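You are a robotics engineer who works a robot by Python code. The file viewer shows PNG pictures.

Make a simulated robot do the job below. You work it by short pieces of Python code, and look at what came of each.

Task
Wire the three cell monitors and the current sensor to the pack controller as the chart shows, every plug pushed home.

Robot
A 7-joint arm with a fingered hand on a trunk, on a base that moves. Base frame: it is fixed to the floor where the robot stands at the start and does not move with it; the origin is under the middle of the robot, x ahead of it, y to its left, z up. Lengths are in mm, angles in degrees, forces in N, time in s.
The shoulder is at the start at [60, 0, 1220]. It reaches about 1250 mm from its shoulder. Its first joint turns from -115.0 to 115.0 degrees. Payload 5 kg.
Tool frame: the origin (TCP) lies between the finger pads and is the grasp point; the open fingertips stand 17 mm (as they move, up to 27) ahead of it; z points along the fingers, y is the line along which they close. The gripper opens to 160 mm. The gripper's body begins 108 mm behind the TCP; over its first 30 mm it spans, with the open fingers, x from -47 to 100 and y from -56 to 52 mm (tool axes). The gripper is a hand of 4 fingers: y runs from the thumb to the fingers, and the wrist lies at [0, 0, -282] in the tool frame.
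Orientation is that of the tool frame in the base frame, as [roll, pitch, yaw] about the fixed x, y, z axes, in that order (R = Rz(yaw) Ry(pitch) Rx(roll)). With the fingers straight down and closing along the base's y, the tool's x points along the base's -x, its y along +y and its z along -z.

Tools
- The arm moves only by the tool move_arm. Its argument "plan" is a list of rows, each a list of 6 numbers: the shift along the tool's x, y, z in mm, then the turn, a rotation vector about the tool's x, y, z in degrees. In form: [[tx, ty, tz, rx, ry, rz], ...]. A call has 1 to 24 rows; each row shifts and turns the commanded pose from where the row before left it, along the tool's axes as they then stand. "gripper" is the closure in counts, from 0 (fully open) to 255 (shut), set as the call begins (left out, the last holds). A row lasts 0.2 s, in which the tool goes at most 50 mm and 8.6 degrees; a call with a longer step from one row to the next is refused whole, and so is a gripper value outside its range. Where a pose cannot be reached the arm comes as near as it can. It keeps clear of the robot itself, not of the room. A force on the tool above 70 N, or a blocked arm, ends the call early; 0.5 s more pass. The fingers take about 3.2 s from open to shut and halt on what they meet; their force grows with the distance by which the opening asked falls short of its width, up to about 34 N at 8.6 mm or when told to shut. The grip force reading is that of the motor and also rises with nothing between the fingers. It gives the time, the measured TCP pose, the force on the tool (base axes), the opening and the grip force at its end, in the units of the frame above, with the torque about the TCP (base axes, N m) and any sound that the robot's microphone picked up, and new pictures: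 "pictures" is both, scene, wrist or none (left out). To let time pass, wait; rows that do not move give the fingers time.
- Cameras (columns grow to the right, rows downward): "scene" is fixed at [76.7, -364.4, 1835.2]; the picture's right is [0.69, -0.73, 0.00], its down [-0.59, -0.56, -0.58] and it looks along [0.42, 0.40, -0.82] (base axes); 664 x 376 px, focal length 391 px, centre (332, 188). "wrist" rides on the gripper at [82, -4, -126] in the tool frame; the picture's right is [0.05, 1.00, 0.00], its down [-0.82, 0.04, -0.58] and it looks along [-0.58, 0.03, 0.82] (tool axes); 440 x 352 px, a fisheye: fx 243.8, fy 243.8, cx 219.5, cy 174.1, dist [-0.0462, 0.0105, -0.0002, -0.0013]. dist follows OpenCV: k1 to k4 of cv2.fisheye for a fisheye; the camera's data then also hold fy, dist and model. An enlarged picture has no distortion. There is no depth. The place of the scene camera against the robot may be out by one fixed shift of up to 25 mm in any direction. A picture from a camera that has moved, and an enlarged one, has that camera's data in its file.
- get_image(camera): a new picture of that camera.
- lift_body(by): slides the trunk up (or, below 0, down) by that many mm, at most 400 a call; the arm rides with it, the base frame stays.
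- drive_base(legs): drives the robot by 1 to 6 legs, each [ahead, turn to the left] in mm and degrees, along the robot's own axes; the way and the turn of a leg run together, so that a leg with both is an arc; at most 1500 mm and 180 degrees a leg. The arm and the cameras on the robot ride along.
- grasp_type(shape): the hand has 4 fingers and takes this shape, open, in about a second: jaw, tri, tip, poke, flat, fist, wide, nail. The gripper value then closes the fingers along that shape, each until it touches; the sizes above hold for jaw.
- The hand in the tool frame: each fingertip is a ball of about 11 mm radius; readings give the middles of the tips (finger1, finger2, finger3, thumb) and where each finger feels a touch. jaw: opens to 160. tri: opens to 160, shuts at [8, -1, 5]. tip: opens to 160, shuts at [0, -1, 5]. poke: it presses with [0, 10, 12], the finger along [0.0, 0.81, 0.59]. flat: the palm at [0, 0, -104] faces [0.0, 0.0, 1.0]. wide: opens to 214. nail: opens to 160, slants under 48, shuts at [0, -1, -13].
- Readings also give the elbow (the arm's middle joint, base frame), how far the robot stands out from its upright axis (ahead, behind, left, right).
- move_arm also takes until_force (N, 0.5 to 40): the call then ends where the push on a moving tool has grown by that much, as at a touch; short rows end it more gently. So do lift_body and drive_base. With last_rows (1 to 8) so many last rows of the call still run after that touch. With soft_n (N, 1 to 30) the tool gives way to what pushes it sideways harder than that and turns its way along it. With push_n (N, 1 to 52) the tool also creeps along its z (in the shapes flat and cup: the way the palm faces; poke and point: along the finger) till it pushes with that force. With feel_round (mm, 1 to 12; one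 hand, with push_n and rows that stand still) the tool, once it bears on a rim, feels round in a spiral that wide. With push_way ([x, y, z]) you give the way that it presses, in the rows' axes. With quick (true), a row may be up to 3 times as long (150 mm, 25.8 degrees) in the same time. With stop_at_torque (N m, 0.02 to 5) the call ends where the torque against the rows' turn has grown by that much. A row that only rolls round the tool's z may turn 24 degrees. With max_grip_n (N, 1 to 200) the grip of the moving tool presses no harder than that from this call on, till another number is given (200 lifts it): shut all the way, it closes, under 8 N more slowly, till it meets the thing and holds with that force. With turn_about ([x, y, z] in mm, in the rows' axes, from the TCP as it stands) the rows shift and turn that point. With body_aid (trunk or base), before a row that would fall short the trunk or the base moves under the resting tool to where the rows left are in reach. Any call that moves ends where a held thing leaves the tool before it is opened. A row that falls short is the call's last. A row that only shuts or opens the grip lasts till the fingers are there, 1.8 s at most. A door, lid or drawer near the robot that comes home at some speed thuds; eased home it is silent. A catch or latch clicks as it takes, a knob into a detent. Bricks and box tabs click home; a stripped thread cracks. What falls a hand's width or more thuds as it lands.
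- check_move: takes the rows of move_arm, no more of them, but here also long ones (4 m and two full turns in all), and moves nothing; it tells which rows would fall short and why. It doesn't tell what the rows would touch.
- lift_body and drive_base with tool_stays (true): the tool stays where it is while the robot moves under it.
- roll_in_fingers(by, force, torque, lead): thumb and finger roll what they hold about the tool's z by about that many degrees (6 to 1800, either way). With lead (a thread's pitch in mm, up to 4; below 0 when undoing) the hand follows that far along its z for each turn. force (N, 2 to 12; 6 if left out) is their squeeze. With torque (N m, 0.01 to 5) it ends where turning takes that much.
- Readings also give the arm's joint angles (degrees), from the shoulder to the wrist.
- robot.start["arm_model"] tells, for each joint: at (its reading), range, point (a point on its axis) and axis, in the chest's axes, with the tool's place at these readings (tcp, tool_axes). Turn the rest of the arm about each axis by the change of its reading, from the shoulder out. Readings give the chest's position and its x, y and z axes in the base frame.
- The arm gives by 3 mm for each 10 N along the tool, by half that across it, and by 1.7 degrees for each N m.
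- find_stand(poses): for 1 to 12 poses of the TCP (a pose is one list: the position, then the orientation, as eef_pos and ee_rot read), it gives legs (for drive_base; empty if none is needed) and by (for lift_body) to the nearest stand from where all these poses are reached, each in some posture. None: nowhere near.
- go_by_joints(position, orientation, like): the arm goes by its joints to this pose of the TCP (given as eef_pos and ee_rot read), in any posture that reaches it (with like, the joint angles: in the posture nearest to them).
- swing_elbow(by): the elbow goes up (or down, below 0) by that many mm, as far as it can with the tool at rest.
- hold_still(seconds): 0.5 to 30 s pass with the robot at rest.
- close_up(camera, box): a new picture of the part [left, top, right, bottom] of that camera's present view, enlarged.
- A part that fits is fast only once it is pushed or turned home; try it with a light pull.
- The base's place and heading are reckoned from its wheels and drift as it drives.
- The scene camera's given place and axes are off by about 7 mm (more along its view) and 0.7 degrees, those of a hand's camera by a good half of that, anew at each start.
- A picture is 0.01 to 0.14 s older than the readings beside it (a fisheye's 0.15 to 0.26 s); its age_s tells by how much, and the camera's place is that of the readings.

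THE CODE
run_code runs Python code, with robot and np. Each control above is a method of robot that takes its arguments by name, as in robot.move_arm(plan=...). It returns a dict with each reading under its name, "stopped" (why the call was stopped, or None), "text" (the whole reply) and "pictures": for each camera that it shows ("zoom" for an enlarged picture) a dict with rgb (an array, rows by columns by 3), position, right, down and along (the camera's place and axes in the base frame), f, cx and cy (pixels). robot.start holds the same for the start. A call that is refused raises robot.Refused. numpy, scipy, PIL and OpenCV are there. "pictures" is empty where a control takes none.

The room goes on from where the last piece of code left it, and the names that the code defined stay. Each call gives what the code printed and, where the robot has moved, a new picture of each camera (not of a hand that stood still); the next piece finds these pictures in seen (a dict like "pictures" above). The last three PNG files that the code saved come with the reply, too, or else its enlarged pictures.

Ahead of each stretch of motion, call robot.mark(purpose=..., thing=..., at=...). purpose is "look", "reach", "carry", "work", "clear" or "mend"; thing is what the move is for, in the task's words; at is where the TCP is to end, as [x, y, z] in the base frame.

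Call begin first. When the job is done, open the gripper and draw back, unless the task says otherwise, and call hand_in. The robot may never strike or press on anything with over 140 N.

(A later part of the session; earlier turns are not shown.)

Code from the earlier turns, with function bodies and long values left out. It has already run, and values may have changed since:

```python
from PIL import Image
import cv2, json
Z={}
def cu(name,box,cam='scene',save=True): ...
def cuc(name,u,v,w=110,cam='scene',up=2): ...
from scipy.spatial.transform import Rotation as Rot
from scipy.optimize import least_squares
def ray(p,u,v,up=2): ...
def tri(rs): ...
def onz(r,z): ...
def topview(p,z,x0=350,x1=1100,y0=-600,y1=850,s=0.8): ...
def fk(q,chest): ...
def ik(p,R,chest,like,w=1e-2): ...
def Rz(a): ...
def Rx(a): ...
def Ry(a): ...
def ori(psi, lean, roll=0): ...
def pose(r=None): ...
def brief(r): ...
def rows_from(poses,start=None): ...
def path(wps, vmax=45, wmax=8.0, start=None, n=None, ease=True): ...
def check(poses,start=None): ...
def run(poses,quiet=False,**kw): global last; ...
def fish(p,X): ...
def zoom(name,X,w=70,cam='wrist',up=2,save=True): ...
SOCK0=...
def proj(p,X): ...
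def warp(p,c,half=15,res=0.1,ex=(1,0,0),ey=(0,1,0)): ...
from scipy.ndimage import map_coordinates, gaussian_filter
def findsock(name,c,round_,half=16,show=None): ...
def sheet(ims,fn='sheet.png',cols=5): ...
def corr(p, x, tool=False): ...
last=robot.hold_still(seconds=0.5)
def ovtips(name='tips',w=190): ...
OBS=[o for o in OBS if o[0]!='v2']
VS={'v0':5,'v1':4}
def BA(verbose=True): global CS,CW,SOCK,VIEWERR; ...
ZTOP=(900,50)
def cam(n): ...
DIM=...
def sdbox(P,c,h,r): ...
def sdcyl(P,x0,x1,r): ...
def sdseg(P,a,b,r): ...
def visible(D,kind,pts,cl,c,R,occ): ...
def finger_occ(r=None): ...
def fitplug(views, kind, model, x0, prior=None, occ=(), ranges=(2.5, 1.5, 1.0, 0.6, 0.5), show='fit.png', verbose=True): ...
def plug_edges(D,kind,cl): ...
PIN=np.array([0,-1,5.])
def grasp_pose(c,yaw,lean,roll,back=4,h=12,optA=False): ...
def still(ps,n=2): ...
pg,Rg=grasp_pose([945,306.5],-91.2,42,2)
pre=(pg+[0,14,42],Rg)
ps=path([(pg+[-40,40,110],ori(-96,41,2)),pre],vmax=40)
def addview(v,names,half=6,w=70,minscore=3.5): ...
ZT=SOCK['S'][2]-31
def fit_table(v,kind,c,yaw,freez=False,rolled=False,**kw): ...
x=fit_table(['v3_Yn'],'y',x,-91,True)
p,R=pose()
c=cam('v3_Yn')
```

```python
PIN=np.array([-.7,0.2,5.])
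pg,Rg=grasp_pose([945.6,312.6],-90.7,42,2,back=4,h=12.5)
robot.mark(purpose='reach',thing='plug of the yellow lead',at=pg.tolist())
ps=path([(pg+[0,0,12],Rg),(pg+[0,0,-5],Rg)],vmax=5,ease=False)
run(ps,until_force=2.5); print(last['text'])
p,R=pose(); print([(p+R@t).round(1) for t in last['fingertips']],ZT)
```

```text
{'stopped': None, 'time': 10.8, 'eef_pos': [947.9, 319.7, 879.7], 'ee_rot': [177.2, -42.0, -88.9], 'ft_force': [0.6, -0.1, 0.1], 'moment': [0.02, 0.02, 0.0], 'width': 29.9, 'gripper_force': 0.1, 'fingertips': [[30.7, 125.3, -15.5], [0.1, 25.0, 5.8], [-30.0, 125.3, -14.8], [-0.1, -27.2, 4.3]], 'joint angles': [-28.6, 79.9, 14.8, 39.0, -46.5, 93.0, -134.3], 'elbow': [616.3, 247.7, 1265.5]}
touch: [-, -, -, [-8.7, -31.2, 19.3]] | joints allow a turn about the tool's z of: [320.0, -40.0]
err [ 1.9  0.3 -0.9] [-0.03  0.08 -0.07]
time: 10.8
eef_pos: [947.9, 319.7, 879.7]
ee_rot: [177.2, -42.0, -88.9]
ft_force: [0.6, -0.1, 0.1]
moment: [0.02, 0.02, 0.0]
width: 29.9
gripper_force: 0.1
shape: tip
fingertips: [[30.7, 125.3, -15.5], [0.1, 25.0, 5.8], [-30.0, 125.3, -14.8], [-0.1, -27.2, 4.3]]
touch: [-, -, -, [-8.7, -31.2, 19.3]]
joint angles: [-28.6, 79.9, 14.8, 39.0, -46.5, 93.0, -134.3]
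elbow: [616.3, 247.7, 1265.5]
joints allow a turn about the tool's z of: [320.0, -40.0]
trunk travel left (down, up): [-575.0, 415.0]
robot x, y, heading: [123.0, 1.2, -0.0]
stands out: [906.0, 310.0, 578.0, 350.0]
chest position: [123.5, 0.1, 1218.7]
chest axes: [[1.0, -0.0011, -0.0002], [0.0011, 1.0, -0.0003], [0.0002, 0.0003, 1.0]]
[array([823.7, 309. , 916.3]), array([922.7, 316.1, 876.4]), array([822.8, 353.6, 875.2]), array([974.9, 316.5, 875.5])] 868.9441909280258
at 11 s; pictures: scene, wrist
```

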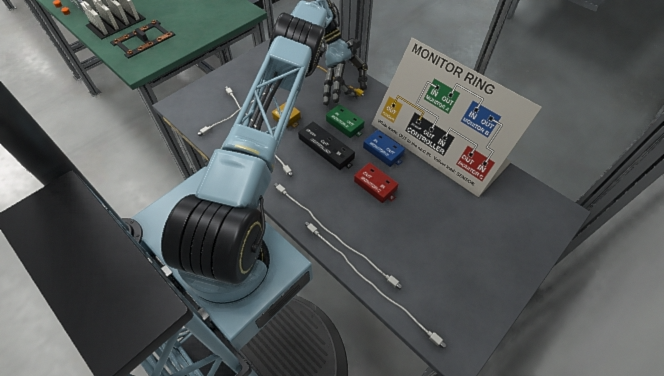

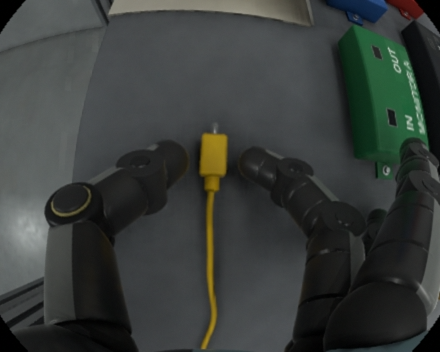

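```python
zoom('v4_Yn',[945,312,ZT+4],110)
addview('v4',['Ain','Aout'])
BA(); ZT=SOCK['S'][2]-31
x=fit_table(['v4_Yn'],'y',[945.6,312.6],-91,True)
x=fit_table(['v3_Yn','v4_Yn'],'y',x,-91,True)
p,R=pose(); print(p+R@[-8.7,-31.2,19.3])
zoom('hand',p,70,'scene')
```

```text
tmp [813.81 275.79 899.94] th -0.0 size 10.00 13.80 score 6.2
tmp [812.83 214.96 899.94] th -1.0 size 9.94 13.84 score 6.0
cost 8.3 CW [ 3.43 -0.63  1.86  0.    0.48 -0.42] sd [2.24 1.92 3.45 0.12 0.12 0.23]
CS [  3.98 -11.74   2.92  -0.63   0.21  -0.25] z 900.6 sd 3.6 [2.23 2.06]
{'S': [697.1, 409.2], 'Cs': [695.0, 281.1], 'Kout': [694.2, 219.1], 'Kin': [693.3, 157.0], 'Cout': [691.5, 38.9], 'Cin': [690.6, -21.1], 'Ain': [815.4, 277.5], 'Aout': [814.5, 217.4], 'Bin': [813.0, 107.4], 'Bout': [812.1, 47.3]}
{'v1': [0.2, -0.2, 0.1, 0.1, 0.1, 0.0], 'v2': [-0.0, 0.4, 0.1, -0.0, 0.0, -0.1], 'v3': [0.2, -1.0, -0.4, 0.1, 0.0, 0.0], 'v4': [-0.0, 0.4, 0.3, -0.1, -0.0, 0.0]}
maxres 0.47277561500079
 n 65 med err mm 0.10;
['v4_Yn'] [946.06 310.88 -90.63  -0.73] z 876.5275992548723
 n 53 med err mm 0.16; n 65 med err mm 0.09;
['v3_Yn', 'v4_Yn'] [946.03 311.54 -90.65   1.31] z 878.5686798613334
[978.26 312.83 858.42]
at 11 s; pictures: socks.png, fit.png, hand.png
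```

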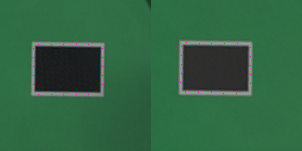

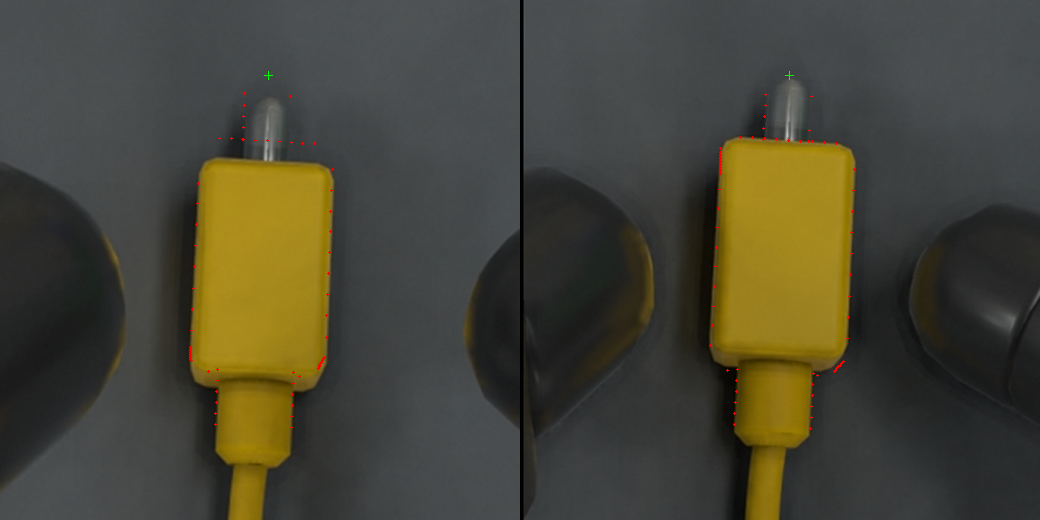

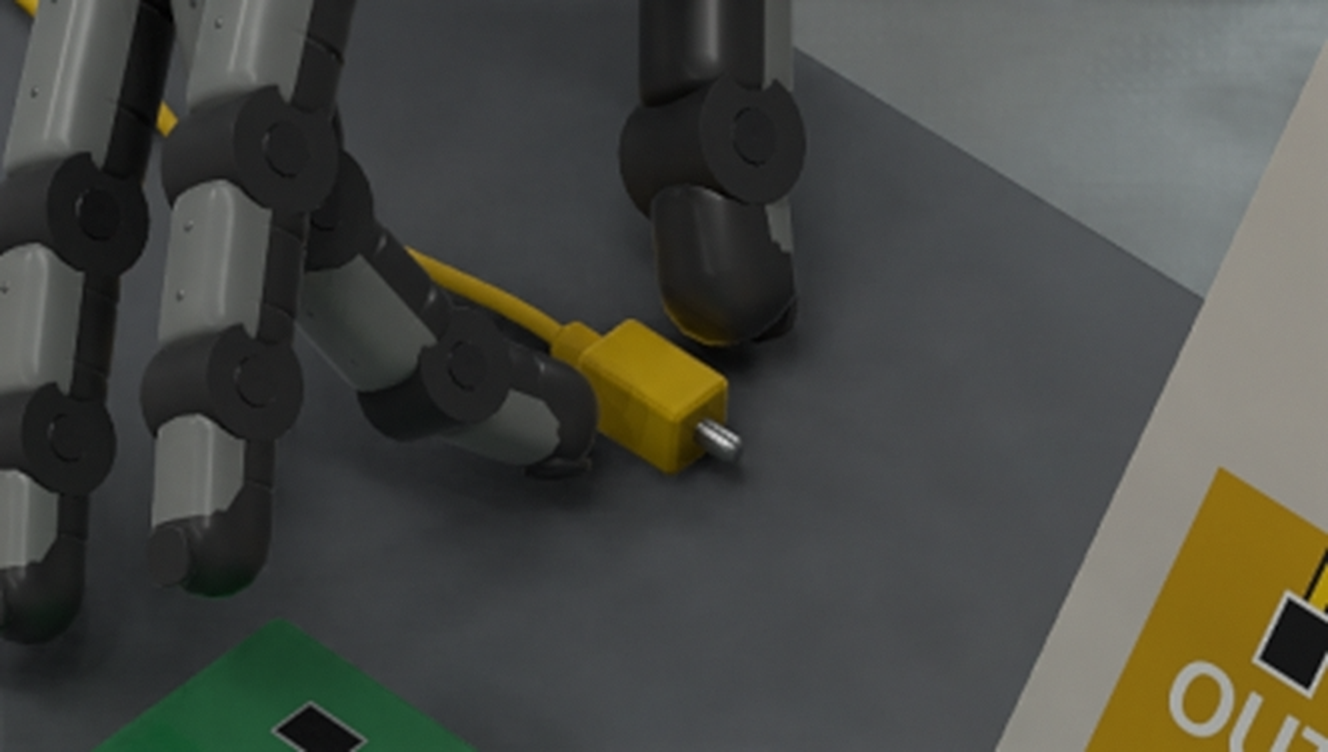

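```python
def ovscene(name,fn='ov.png',r=None):
    r=r or last; p,R=pose(r); z=cam(name); im=cv2.resize(z['rgb'],None,fx=2,fy=2,interpolation=cv2.INTER_CUBIC)
    for t,rr in zip(r['fingertips'],(10.3,10.3,10.3,12.5)):
        X=p+R@t; uv=proj(z,X)*2; rad=rr/((X-z['position'])@z['along'])*z['f']*2; print(uv.round(0),end=' ')
        cv2.circle(im,tuple(int(a) for a in uv),int(rad),(255,0,0),1)
    Image.fromarray(im).save(fn)
Z['hand4']=Z['hand']; r4=last
ovscene('hand4')
```

```text
[223. 561.] [551. 438.] [ 41. 614.] [730. 305.]
at 11 s; pictures: ov.png
```

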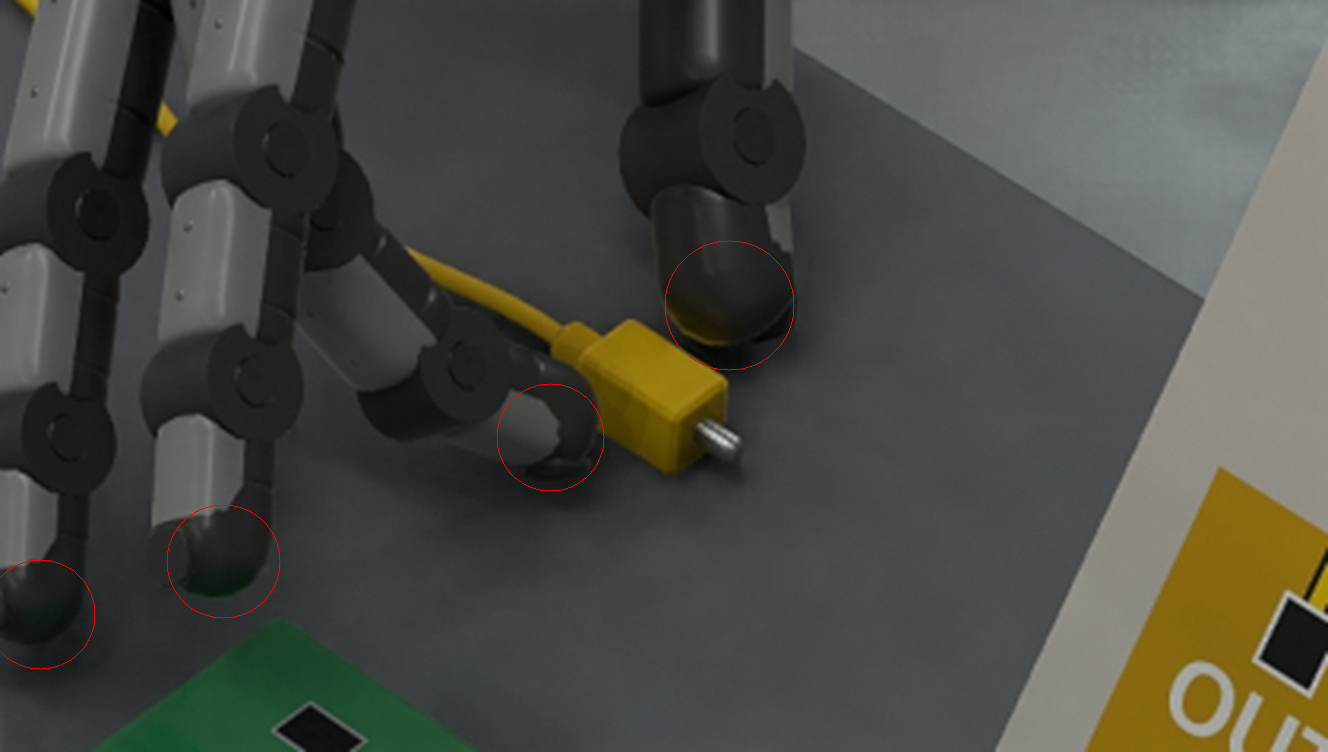

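```python
p,R=pose(r4); ft=r4['fingertips']
EXTRA=[('hand4',np.array(uv)/2,p+R@ft[i],.8) for i,uv in [(0,(216,541)),(1,(544,416)),(2,(30,590)),(3,(724,281))]]
# fingertip gap middle seen by the wrist camera
p3,R3=Z['v3_Yn']['tool']; EXTRA.append(('v3_Yn',np.array([419,591.5])/2,p3+R3@[0,0,5],.8))
def BA(verbose=True):
    global CW,CS,SOCK,VIEWERR,ZT
    names=list(SOCK0); views=sorted({o[0] for o in OBS if o[0]!='scene'})
    def unpack(x):
        return x[:6],x[6:12],{n:np.r_[x[13+2*i:15+2*i],x[12]] for i,n in enumerate(names)},{v:x[33+6*i:39+6*i] for i,v in enumerate(views)}
    def f(x):
        cw,cs,S,ve=unpack(x); r=[]
        for v,n,zn,uv in OBS:
            p=corr(Z[zn],cs) if v=='scene' else corr(Z[zn],cw+ve[v])
            dist=(S[n]-p['position'])@p['along']
            r+=list((proj(p,S[n])-uv)*dist/p['f']/(0.15 if v!='v0' else .4))
        for zn,uv,X,sg in EXTRA:
            p=corr(Z[zn],cs if abs(Z[zn]['position'][2]-1835.2)<.01 else cw); dist=(X-p['position'])@p['along']
            r+=list((proj(p,X)-uv)*dist/p['f']/sg)
        r+=list(cw/[2.5,2.5,4,.3,.3,.3])+list(cs/[15,15,18,.6,.6,.6])
        for v in views: r+=list(ve[v]/(np.array([.6,.6,.6,.1,.1,.1])*VS.get(v,1)))
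        r+=[(x[12]-ZTOP[0])/ZTOP[1]]
        return np.array(r)
    x0=np.r_[CW,CS,SOCK['S'][2],np.array([SOCK[n][:2] for n in names]).ravel(),np.concatenate([VIEWERR.get(v,np.zeros(6)) for v in views])]
    s=least_squares(f,x0,loss='soft_l1',f_scale=2); CW,CS,SOCK,VIEWERR=unpack(s.x)
    sd=np.sqrt(np.diag(np.linalg.inv(s.jac.T@s.jac))); ZT=s.x[12]-BOXH
    if verbose:
        print('cost %.1f'%s.cost,'CW',CW,'sd',sd[:6]); print('CS',CS,'z %.1f sd %.1f'%(s.x[12],sd[12]),sd[13:15])
        print({k:v[:2].round(1).tolist() for k,v in SOCK.items()}); print({k:v.round(1).tolist() for k,v in list(VIEWERR.items())[-4:]})
        print('maxres',np.abs(s.fun[:2*len(OBS)]).max(),'extra',s.fun[2*len(OBS):2*len(OBS)+2*len(EXTRA)].round(1))
BOXH=31; BA()
for v in ['v3_Yn','v4_Yn']: x=fit_table([v],'y',[945.6,311.6],-91,True)
# box height from its vertical edges in the scene picture
for t,b in [((1058,421),(1058,499)),((360,324),(360,404))]:
    c=cam('b1' if t[0]>1000 else 'b2'); A=onz(ray(c,*t),SOCK['S'][2]); o,d=ray(c,*b); k=((A-o)[:2]@d[:2])/(d[:2]@d[:2]); print('box h',A[2]-(o+k*d)[2])
print('tri plug',tri([ray(cam('s3'),749,431),ray(cam('v3_Yn'),377,520)]))
```

```text
cost 9.9 CW [ 3.37 -2.46  5.43 -0.    0.41 -0.38] sd [0.69 0.68 1.22 0.12 0.11 0.18]
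CS [ 5.29 -9.49  2.71 -0.71  0.2  -0.2 ] z 896.7 sd 0.9 [0.97 0.76]
{'S': [696.7, 407.3], 'Cs': [694.6, 279.0], 'Kout': [693.8, 216.9], 'Kin': [692.8, 154.8], 'Cout': [691.0, 36.5], 'Cin': [690.1, -23.6], 'Ain': [815.1, 275.3], 'Aout': [814.2, 215.1], 'Bin': [812.6, 104.9], 'Bout': [811.7, 44.7]}
{'v1': [-0.2, -0.4, -0.0, 0.1, -0.0, 0.0], 'v2': [-0.1, 0.3, 0.1, -0.0, 0.0, -0.1], 'v3': [0.2, -1.0, -0.4, 0.1, 0.1, 0.0], 'v4': [-0.0, 0.4, 0.4, -0.1, -0.0, 0.0]}
maxres 0.46473356819349093 extra [-0.1 -0.6 -0.1 -0.1  0.8  0.4 -0.4  0.5  0.2 -0.1]
 n 67 med err mm 0.09;
['v3_Yn'] [946.   310.82 -90.75  -1.2 ] z 872.2399396530597
 n 66 med err mm 0.08;
['v4_Yn'] [946.06 308.59 -90.73  -0.53] z 872.9099507708432
box h 31.063382014691683
box h 33.43409976226985
tri plug (array([946.15, 310.04, 876.94]), [np.float64(0.5905137489248676), np.float64(0.5905137489248856)])
at 11 s; pictures: fit.png
```

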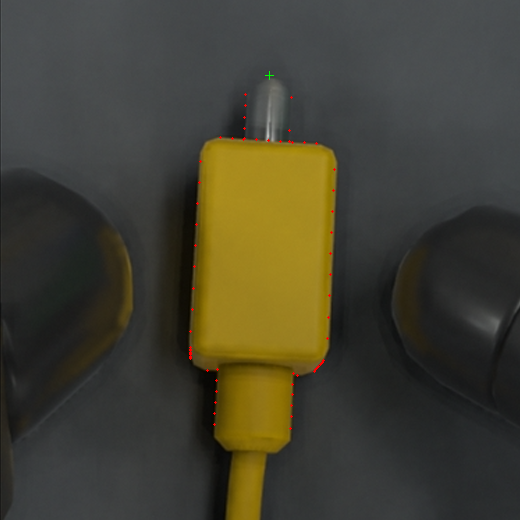

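```python
p,R=pose(r4); c=cam('hand4')
def tplane(c,uv,xp,p=p,R=R):
    o,d=ray(c,*uv); o=R.T@(o-p); d=R.T@d; return o+d*(xp-o[0])/d[0]
print('view dir in tool',R.T@ray(c,600,400)[1])
print('f2 DIP',tplane(c,(465,365),11),'thumb IP',tplane(c,(755,133),13))
for uv in [(590,462),(527,470),(560,477)]: print('f2 nail',tplane(c,uv,0),tplane(c,uv,6))
for uv in [(797,305),(755,340),(790,333)]: print('th nail',tplane(c,uv,0),tplane(c,uv,7))
z=zoom('hand_b',p+R@[0,0,5],36,'scene',save=False)
im=np.clip((z['rgb']/255.)**.55*330,0,255).astype('u1'); Image.fromarray(im).resize((1328,752),Image.LANCZOS).save('hb.png')
z=zoom('w_b',p+R@[0,0,5],130,save=False)
im=np.clip((z['rgb']/255.)**.55*330,0,255).astype('u1'); Image.fromarray(im).resize((880,880),Image.LANCZOS).save('wb.png')
im=np.clip((Z['hand4']['rgb']/255.)**.55*330,0,255).astype('u1'); Image.fromarray(im).resize((1328,752),Image.LANCZOS).save('hc.png')
```

```text
view dir in tool [-0.78 -0.6   0.16]
f2 DIP [ 11.   44.4 -12.4] thumb IP [ 13.   -39.11 -18.37]
f2 nail [ 0.   19.82 18.23] [ 6.   24.4  16.95]
f2 nail [ 0.   33.91 12.65] [ 6.   38.41 11.4 ]
f2 nail [ 0.   27.7  17.32] [ 6.   32.23 16.05]
th nail [  0.   -41.26  16.08] [  7.   -35.55  14.59]
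th nail [  0.   -28.36  17.02] [  7.   -22.73  15.53]
th nail [  0.   -36.8   19.78] [  7.   -31.11  18.28]
at 11 s; pictures: hb.png, wb.png, hc.png
```

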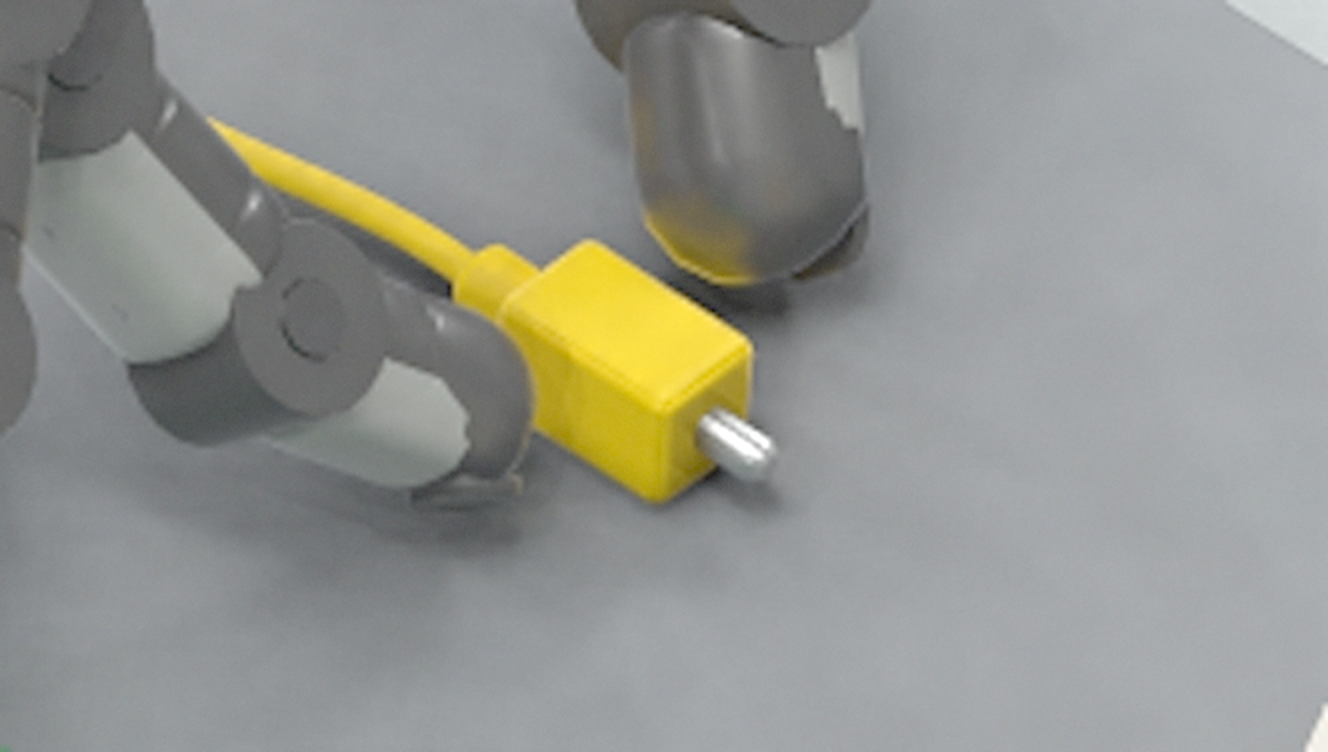

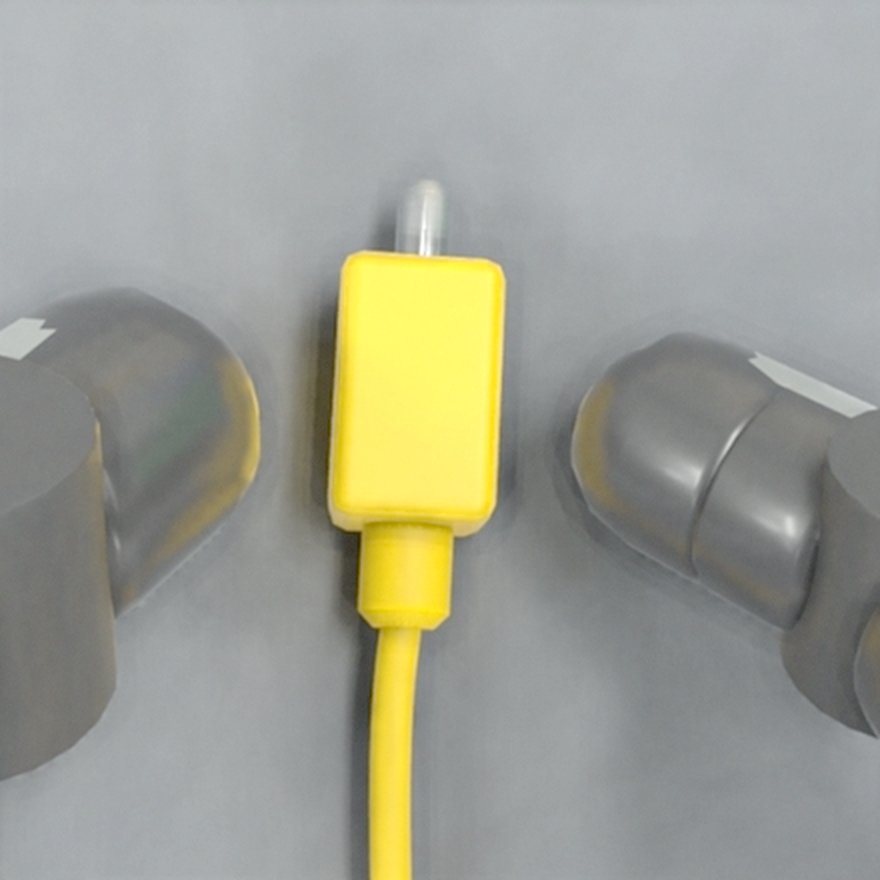

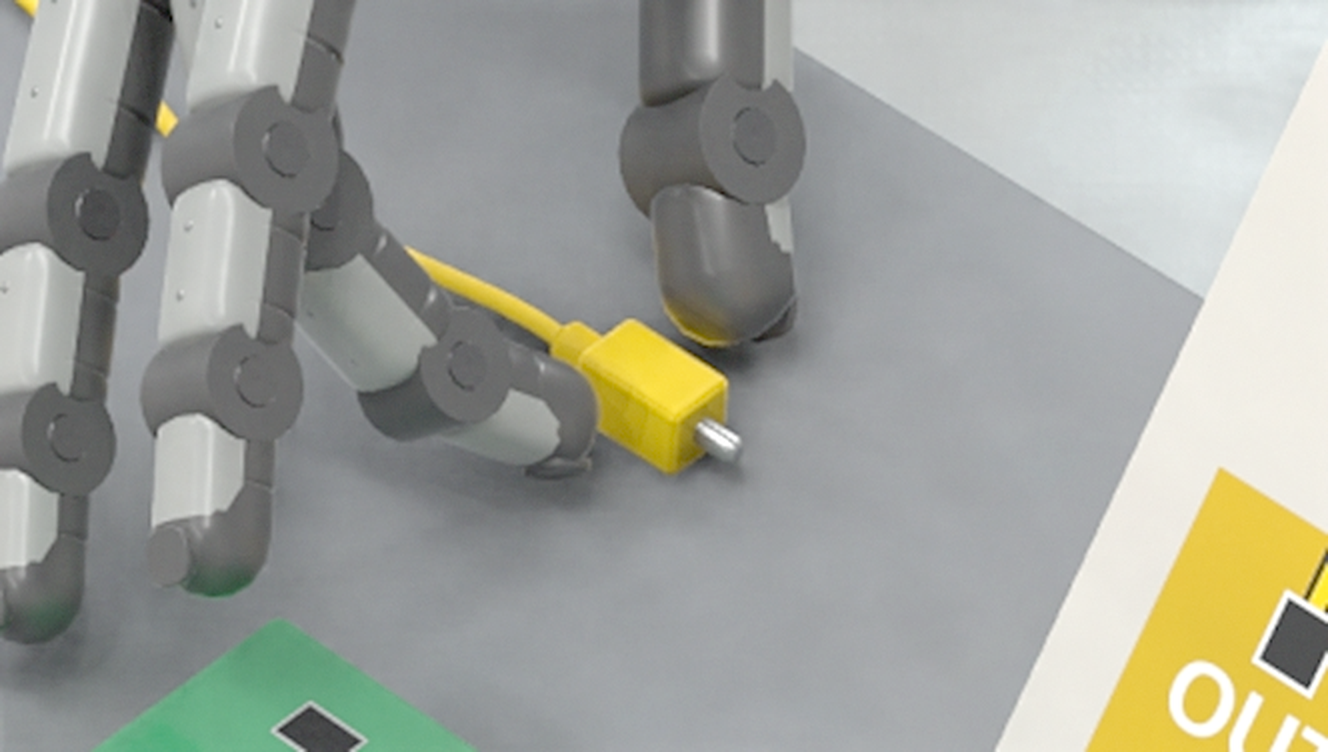

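```python
offs=[];rots=[]
for v in ('w3','v1_S','v2_Cs','v2b_Cs','v3_Yn','v4_Yn'):
    q=Z[v]; pt,Rt=q.get('tool',pose(robot.start)); B=np.c_[q['right'],q['down'],q['along']]
    offs.append(Rt.T@(q['position']-pt)); rots.append(Rt.T@B); print(v,offs[-1],Rot.from_matrix(rots[-1]).as_euler('xyz',degrees=True))
MOFF=(np.mean(offs,0)*2+[82,-4,-126])/3; MROT=Rot.from_matrix(np.array(rots)).mean().as_matrix(); print(MOFF)
def campose(q=None):
    q=q or robot.get_image(camera='wrist')['pictures']['wrist']
    if isinstance(q,str): q=Z[q]
    B=np.c_[q['right'],q['down'],q['along']]; R=Rot.from_matrix(B@MROT.T).as_matrix(); return q['position']-R@MOFF,R
pp,RR,_=fk(np.array(last['joint angles']),np.array(last['chest position']))
print('eef',pose()[0],'cam',campose()[0],'fk',pp)
p3,R3=campose('v3_Yn'); EXTRA[-1]=('v3_Yn',np.array([419,591.5])/2,p3+R3@[0,0,5],.4)
p,R=campose('v4_Yn'); pm=(p+pose(r4)[0]+pp)/3; ft=r4['fingertips']
EXTRA[:4]=[('hand4',np.array(uv)/2,pm+R@ft[i],1.0) for i,uv in [(0,(216,541)),(1,(544,416)),(2,(30,590)),(3,(724,281))]]
BOXH=33.5; BA()
DIM['w'].update(L=25.9,W=15.8,H=15.8,tw=8.1,th=12,br=4.52); DIM['y'].update(L=25.9,W=15.8,H=15.8,br=4.52)
x=fit_table(['v4_Yn'],'y',[946,309],-91,True)
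c=np.array([x[0],x[1],ZT+7.7+x[3]]); print('plug in tool',R.T@(c-p),'pinch rel plug',p+R@[0,0,5]-c)
```

```text
w3 [  81.4   -5.1 -126.5] [-35.23  -0.02  87.1 ]
v1_S [  81.11   -5.34 -124.76] [-35.35  -0.02  87.03]
v2_Cs [  82.18   -5.45 -126.3 ] [-35.31   0.02  87.13]
v2b_Cs [  82.85   -3.82 -125.73] [-35.3   -0.06  87.04]
v3_Yn [  80.62   -5.14 -125.1 ] [-35.4   -0.11  86.92]
v4_Yn [  83.77   -2.89 -125.36] [-35.12  -0.13  87.06]
[  81.99   -4.42 -125.75]
eef [947.9 319.7 879.7] cam [946.59 317.72 880.71] fk [946.99 319.64 879.77]
cost 9.8 CW [ 2.72 -1.62  6.8  -0.    0.43 -0.4 ] sd [0.46 0.47 1.16 0.12 0.1  0.19]
CS [ 5.1  -9.    4.8  -0.69  0.22 -0.22] z 895.4 sd 0.8 [0.87 0.73]
{'S': [697.3, 407.8], 'Cs': [695.3, 279.5], 'Kout': [694.4, 217.4], 'Kin': [693.5, 155.3], 'Cout': [691.7, 37.1], 'Cin': [690.8, -23.0], 'Ain': [815.7, 275.9], 'Aout': [814.8, 215.7], 'Bin': [813.3, 105.5], 'Bout': [812.4, 45.4]}
{'v1': [0.0, -0.8, 0.1, 0.2, 0.0, 0.1], 'v2': [-0.1, 0.3, 0.1, -0.0, 0.0, -0.1], 'v3': [0.1, -1.1, -0.4, 0.1, 0.1, 0.0], 'v4': [-0.1, 0.4, 0.4, -0.1, -0.0, 0.0]}
maxres 0.4410207593933732 extra [-0.1 -0.4  0.1 -0.1  0.6  0.6 -0.1  0.3  0.1  0.2]
 n 67 med err mm 0.08;
['v4_Yn'] [946.43 308.84 -90.73  -0.32] z 869.2318485226685
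plug in tool [-1.12 -0.36 14.47] pinch rel plug [-0.01  5.53  7.78]
at 11 s; pictures: fit.png
```

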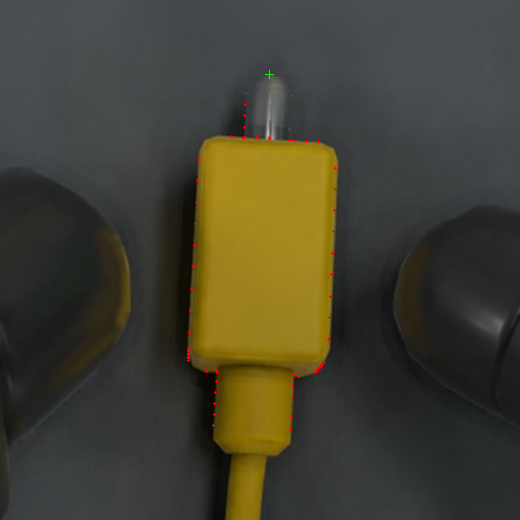

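```python
def rel(dw,n=1,R=None):
    R=pose()[1] if R is None else R
    return [[*map(float,R.T@np.array(dw,float)/n),0,0,0] for _ in range(n)]
def mv(rows,quiet=False,**kw):
    global last
    last=robot.move_arm(plan=rows,**kw)
    if not quiet: brief(last)
    return last
ZR=[0,0,0,0,0,0]
mv(rel([0,-1,-7],5),until_force=3)
p,R=pose(); print([(p+R@t).round(1) for t in last['fingertips']],ZT, campose()[0])
```

```text
{'stopped': "stopped in row 3: the force on the tool changed by as much as was asked; the commanded pose now lies on the row's line, as far along as the tool got", 'time': 11.9, 'eef_pos': [948.2, 320.1, 879.9], 'ee_rot': [177.5, -42.0, -88.8], 'ft_force': [-0.4, 0.1, 1.9], 'moment': [-0.01, -0.04, -0.01], 'width': 28.6, 'gripper_force': 0.1, 'fingertips': [[30.7, 125.3, -15.5], [0.1, 25.0, 5.8], [-30.0, 125.3, -14.8], [-0.1, -27.2, 4.3]], 'joint angles': [-28.6, 79.8, 14.8, 39.2, -46.6, 92.8, -134.3], 'elbow': [616.4, 247.7, 1270.6]}
touch: [-, -, -, [-7.9, -30.6, 18.9]] | joints allow a turn about the tool's z of: [320.0, -40.0] | stopped in row 3: the force on the tool changed by as much as was asked; the commanded pose now lies on the row's line, as far along as the tool got
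[array([823.9, 308.7, 916. ]), array([923. , 316.4, 876.5]), array([822.9, 353.3, 874.9]), array([975.3, 317.1, 875.8])] 861.8566127518092 [946.75 319.47 880.32]
at 12 s; pictures: scene, wrist
```

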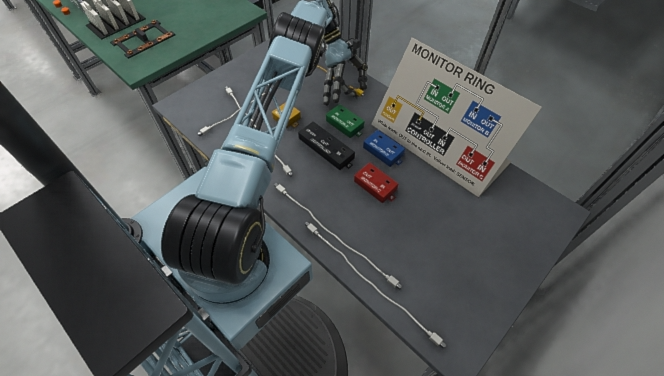

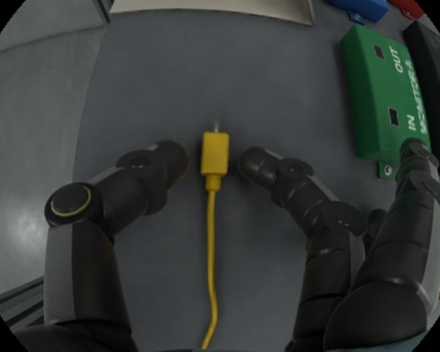

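```python
mv([ZR]*5,gripper=255,max_grip_n=6)
p,R=pose(); print([(p+R@t).round(1) for t in last['fingertips']])
def look(gamma=.6,ws=44,ww=130):
    p,R=pose()
    z=zoom('hand_b',p+R@[0,0,8],ws,'scene',save=False)
    im=np.clip((z['rgb']/255.)**gamma*290,0,255).astype('u1'); Image.fromarray(im).resize((996,564),Image.LANCZOS).save('hb.png')
    z=zoom('w_b',p+R@[0,0,8],ww,save=False)
    im=np.clip((z['rgb']/255.)**gamma*290,0,255).astype('u1'); Image.fromarray(im).resize((880,880),Image.LANCZOS).save('wb.png')
look()
```

```text
{'stopped': None, 'time': 14.3, 'eef_pos': [946.4, 319.3, 881.0], 'ee_rot': [176.2, -41.3, -87.9], 'ft_force': [-1.8, 1.5, 3.1], 'moment': [0.13, 0.42, 0.0], 'width': 12.7, 'gripper_force': 6.0, 'fingertips': [[29.7, 97.7, 3.0], [-0.3, 17.0, 5.8], [-29.9, 110.2, -2.4], [0.0, -18.6, 4.5]], 'joint angles': [-28.4, 80.0, 15.2, 38.6, -46.1, 93.2, -135.3], 'elbow': [618.6, 246.8, 1264.7]}
mean force: [-0.33, 0.26, 2.35] | touch: [-, [0.4, 7.6, 4.9], [-35.6, 109.2, 2.3], [0.3, -7.5, 5.5]] | joints allow a turn about the tool's z of: [320.0, -40.0]
[array([849.5, 295.7, 903.2]), array([929.2, 315.8, 877.3]), array([835.6, 344.1, 868.6]), array([964.8, 316.2, 876.7])]
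at 14 s; pictures: scene, wrist, hb.png, wb.png
```

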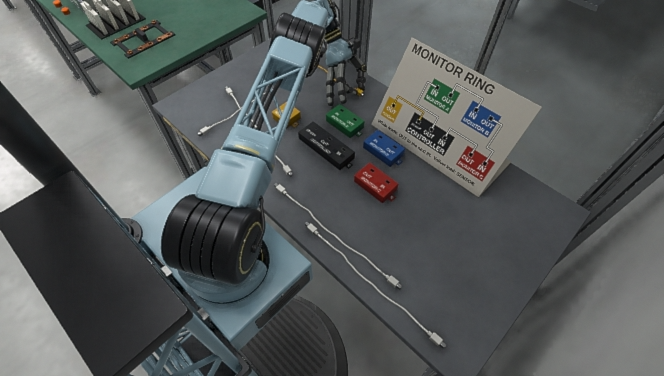

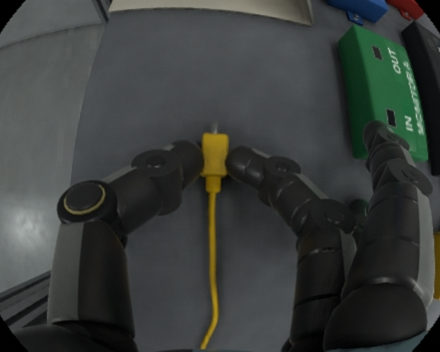

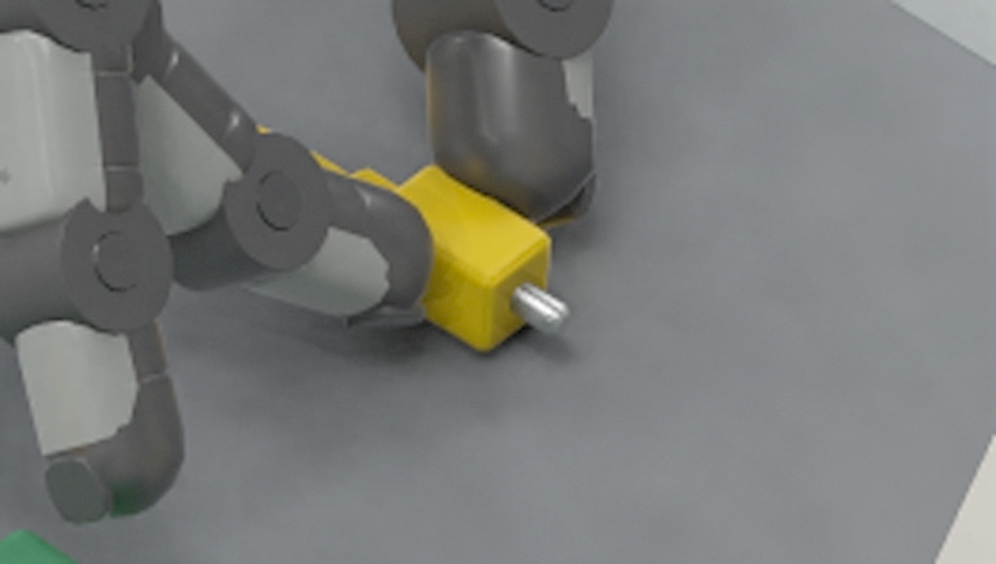

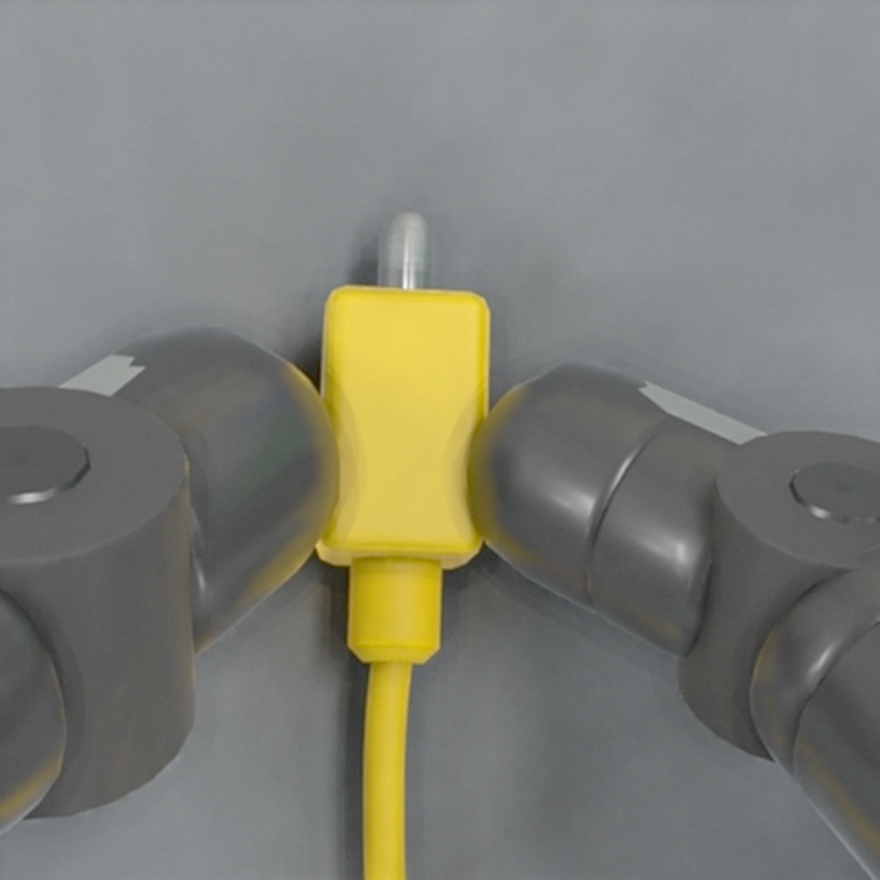

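```python
robot.mark(purpose='carry',thing='plug of the yellow lead',at=[697,408,935])
mv(rel([0,2,8],1)+rel([0,4,12],1)+rel([-10,20,40],2)+rel([-3,4,6],1)+[ZR]*2)
look()
```

```text
{'stopped': None, 'time': 15.8, 'eef_pos': [933.8, 349.1, 944.7], 'ee_rot': [177.2, -41.6, -88.4], 'ft_force': [0.4, 0.1, 0.3], 'moment': [-0.02, 0.0, 0.0], 'width': 12.7, 'gripper_force': 3.1, 'fingertips': [[30.0, 108.4, -3.7], [-0.8, 18.0, 5.8], [-30.3, 109.4, -2.9], [0.0, -18.6, 4.5]], 'joint angles': [-30.3, 75.3, 15.3, 40.2, -45.2, 96.6, -134.7], 'elbow': [603.0, 257.2, 1304.9]}
mean force: [0.05, -0.34, 0.16] | touch: [-, [0.6, 8.8, 5.7], -, [0.0, -6.2, 4.2]] | joints allow a turn about the tool's z of: [330.0, -40.0]
at 16 s; pictures: scene, wrist, hb.png, wb.png
```

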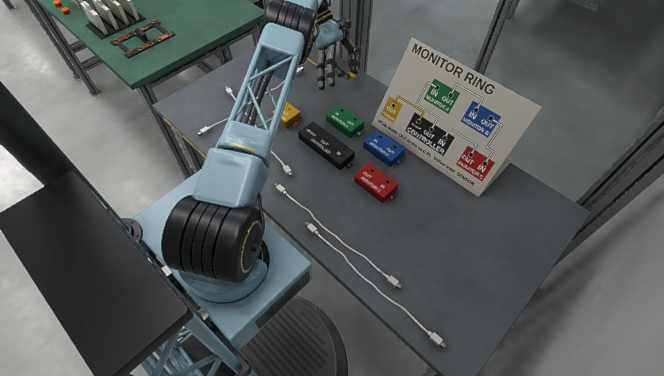

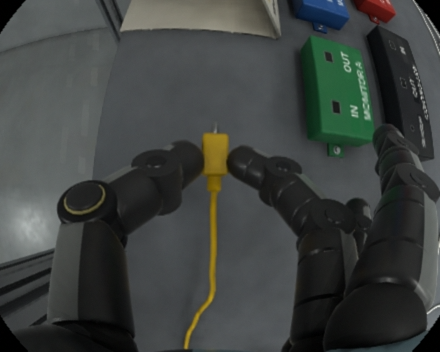

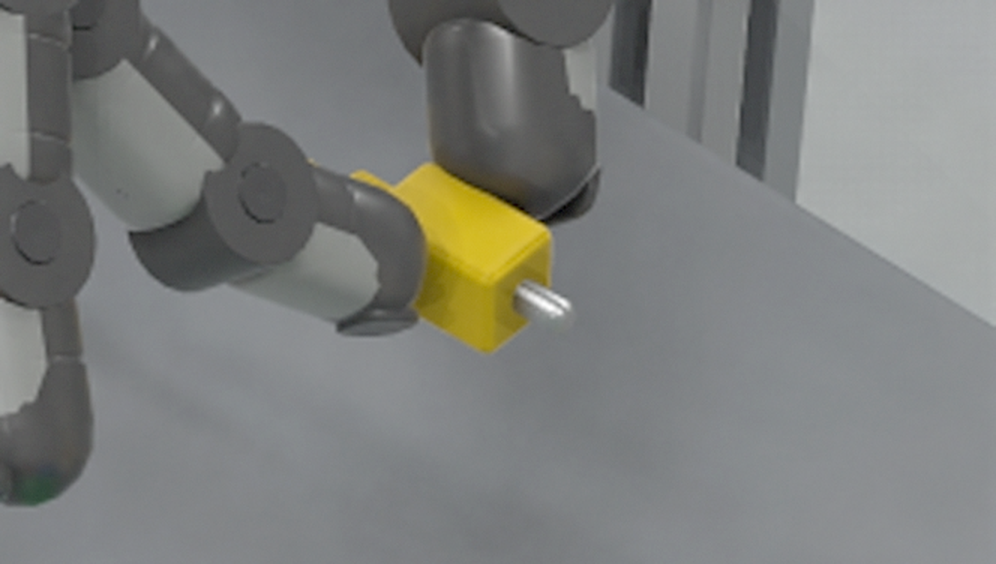

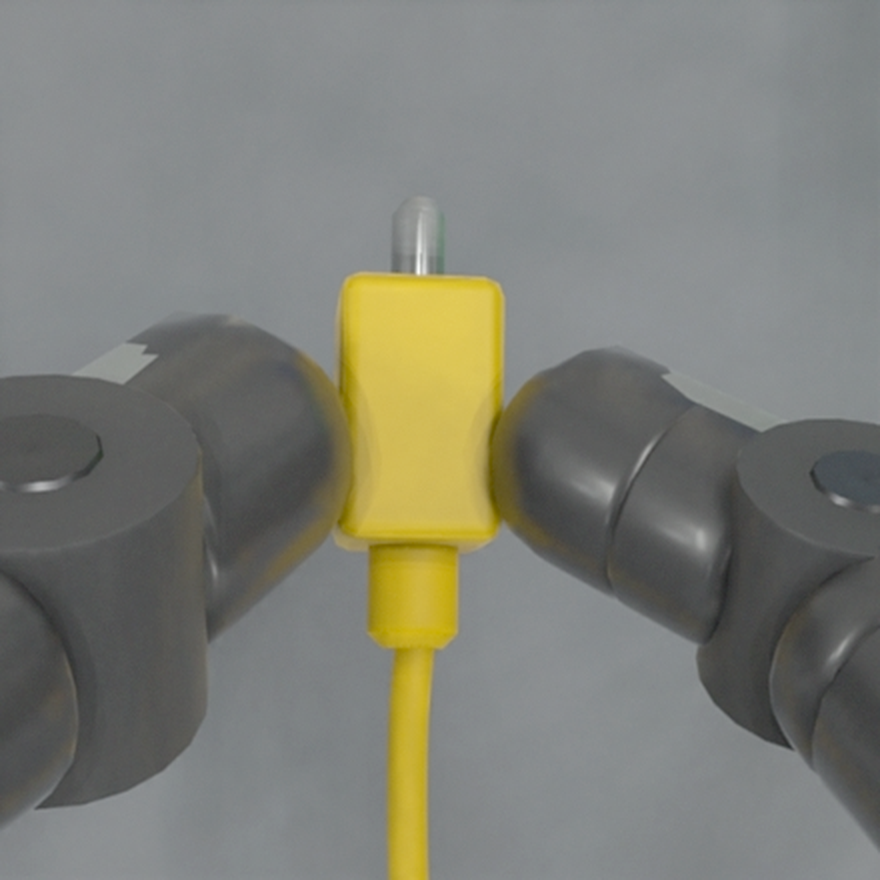

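```python
def fitplug(views,kind,model,x0,prior=None,occ=(),ranges=(2.5,1.5,1.,.6,.5),show='fit.png',verbose=True,shift=None):
    x=np.array(x0,float); cams0=[cam(v) if isinstance(v,str) else v for v in views]
    ims=[gaussian_filter(np.sqrt(p['rgb'].astype(float)),(.8,.8,0)) for p in cams0]
    def getc(x,i):
        p=cams0[i]
        if shift is None or i==0: return p
        q=dict(p); q['position']=p['position']+p['right']*x[shift]+p['down']*x[shift+1]; return q
    def geom(x,p):
        c,R,D=model(x); cl=R.T@(p['position']-c); pts,dirs,wt=plug_edges(D,kind,cl); return c,R,D,cl,pts,dirs,wt
    for rg in ranges:
        T=[]
        for iv,im in enumerate(ims):
            p=getc(x,iv); c,R,D,cl,pts,dirs,wt=geom(x,p); wt=wt*visible(D,kind,pts,cl,c,R,occ)
            uv=proj(p,pts@R.T+c); t=proj(p,(pts+dirs*.5)@R.T+c)-uv; t/=np.linalg.norm(t,axis=1)[:,None]; n=np.c_[-t[:,1],t[:,0]]
            sc=p['f']/((c-p['position'])@p['along']); s=np.arange(-rg*sc-1,rg*sc+1.01,.25)
            prof=0
            for k in(-1.5,0,1.5):
                q=uv[:,None]+n[:,None]*s[None,:,None]+t[:,None]*k-.5
                prof=prof+np.stack([map_coordinates(im[...,ch],[q[...,1],q[...,0]],order=1,mode='nearest') for ch in range(3)],-1)/3
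            g=np.linalg.norm(np.gradient(prof,axis=1),axis=-1)*4; i=(g*np.exp(-.5*(s/(rg*sc*1.2))**2)).argmax(1); a=np.arange(len(i))
            for _ in range(6):
                up_,dn=g[a,np.minimum(i+1,len(s)-1)],g[a,np.maximum(i-1,0)]
                i=np.clip(i+np.sign(up_-dn).astype(int)*(np.maximum(up_,dn)>g[a,i]),0,len(s)-1)
            wt=wt*np.clip(g[a,i]/.6,0,1)*((i>0)&(i<len(s)-1))
            T.append((uv+n*s[i][:,None],n,wt,sc))
        def f(x):
            r=[]
            for iv,(tu,n,wt,sc) in enumerate(T):
                p=getc(x,iv); c,R,D,cl,pts,dirs,_=geom(x,p); r.append(((proj(p,pts@R.T+c)-tu)*n).sum(1)/sc*wt/.25)
            r=np.concatenate(r); fs=max(1,rg*1.5); r=np.sign(r)*fs*np.sqrt(np.log1p((r/fs)**2))
            return np.r_[r,prior(x)] if prior else r
        s_=least_squares(f,x,x_scale=1.0,max_nfev=25); x=s_.x
    out=[]
    for iv,(tu,n,wt,sc) in enumerate(T):
        p=getc(x,iv); c,R,D,cl,pts,dirs,_=geom(x,p); uv=proj(p,pts@R.T+c); c0=proj(p,c+R@[5,0,0]); k=560/(sc*66)
        M=np.array([[k,0,280-(c0[0]-.5)*k],[0,k,280-(c0[1]-.5)*k]]); im=cv2.warpAffine(p['rgb'],M,(560,560),flags=cv2.INTER_CUBIC)
        im=np.clip((im/255.)**.7*280,0,255).astype('u1')
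        for q,w in zip(uv,wt):
            if w>0: cv2.circle(im,tuple(np.round((q-c0)*k+280).astype(int).tolist()),1,(255,0,0),-1)
        q=proj(p,c+R@[D['L']/2+D['tl'],0,0]); cv2.drawMarker(im,tuple(np.round((q-c0)*k+280).astype(int).tolist()),(0,255,0),0,9)
        out.append(im)
        if verbose: e=((uv-tu)*n).sum(1)[wt>.2]/sc; print(' n',len(e),'med err mm %.2f'%np.median(np.abs(e)),end=';')
    if show: sheet(out,show,cols=min(3,len(out)))
    global FITSD
    FITSD=np.sqrt(np.diag(np.linalg.pinv(s_.jac.T@s_.jac)))
    return x
def finger_occ(r=None):
    r=r or last; p,R=campose(); f=np.array(r['fingertips'][1]); t=np.array(r['fingertips'][3])
    o=[(p+R@f,p+R@(f+[0,20,-18]),11.5),(p+R@(f+[0,20,-18]),p+R@(f+[0,40,-50]),15),(p+R@t,p+R@(t+[0,-13,-22]),13.5),(p+R@(t+[0,-13,-22]),p+R@(t+[0,-35,-50]),17)]
    return o
def fit_hand(kind,H0,scene=True,sp=1.5,sr=6,show='fit.png',ranges=(2,1.5,1,.6,.5,.5)):
    # H0=(centre, rotation) of the plug in the tool frame
    p,R=campose(); c0,Rp=H0; X=p+R@(c0+Rp@[5,0,0])
    zoom('h_w',X,110,save=False); views=['h_w']
    if scene: zoom('h_s',X,70,'scene',save=False); views.append('h_s')
    piv=np.array([0,0,5.])
    def H(x):
        dR=Rot.from_rotvec(np.radians(x[3:6])).as_matrix(); return piv+dR@(c0-piv)+x[:3],dR@Rp
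    def model(x):
        c,Q=H(x); return p+R@c,R@Q,DIM[kind]
    x=fitplug(views,kind,model,np.zeros(8),prior=lambda x:x/[sp,sp,sp,sr,sr*2,sr,1.5,1.5],occ=finger_occ(),ranges=ranges,shift=6,show=show)
    c,Q=H(x); print('\n dx',x,'sd',FITSD[:6]); print(' pinch in plug frame',Q.T@(piv-c),'axis in tool',Q[:,0],'angle from z %.1f'%np.degrees(np.arctan2(Q[0,0],Q[2,0])),'y in tool',Q[:,1])
    return c,Q
p,R=campose('v4_Yn'); H=(R.T@(np.array([946.4,308.8,869.3])-p),R.T@Rz(-90.7))
H=fit_hand('y',H)
```

```text
n 57 med err mm 0.06; n 33 med err mm 0.14;
 dx [-1.02  0.97  1.38  0.74  6.35 -1.38  1.67  2.89] sd [0.3  0.11 0.51 0.56 0.7  0.49]
 pinch in plug frame [-5.52  0.97  9.39] axis in tool [ 0.81 -0.03  0.59] angle from z 54.2 y in tool [-0.   -1.   -0.04]
at 16 s; pictures: fit.png
```

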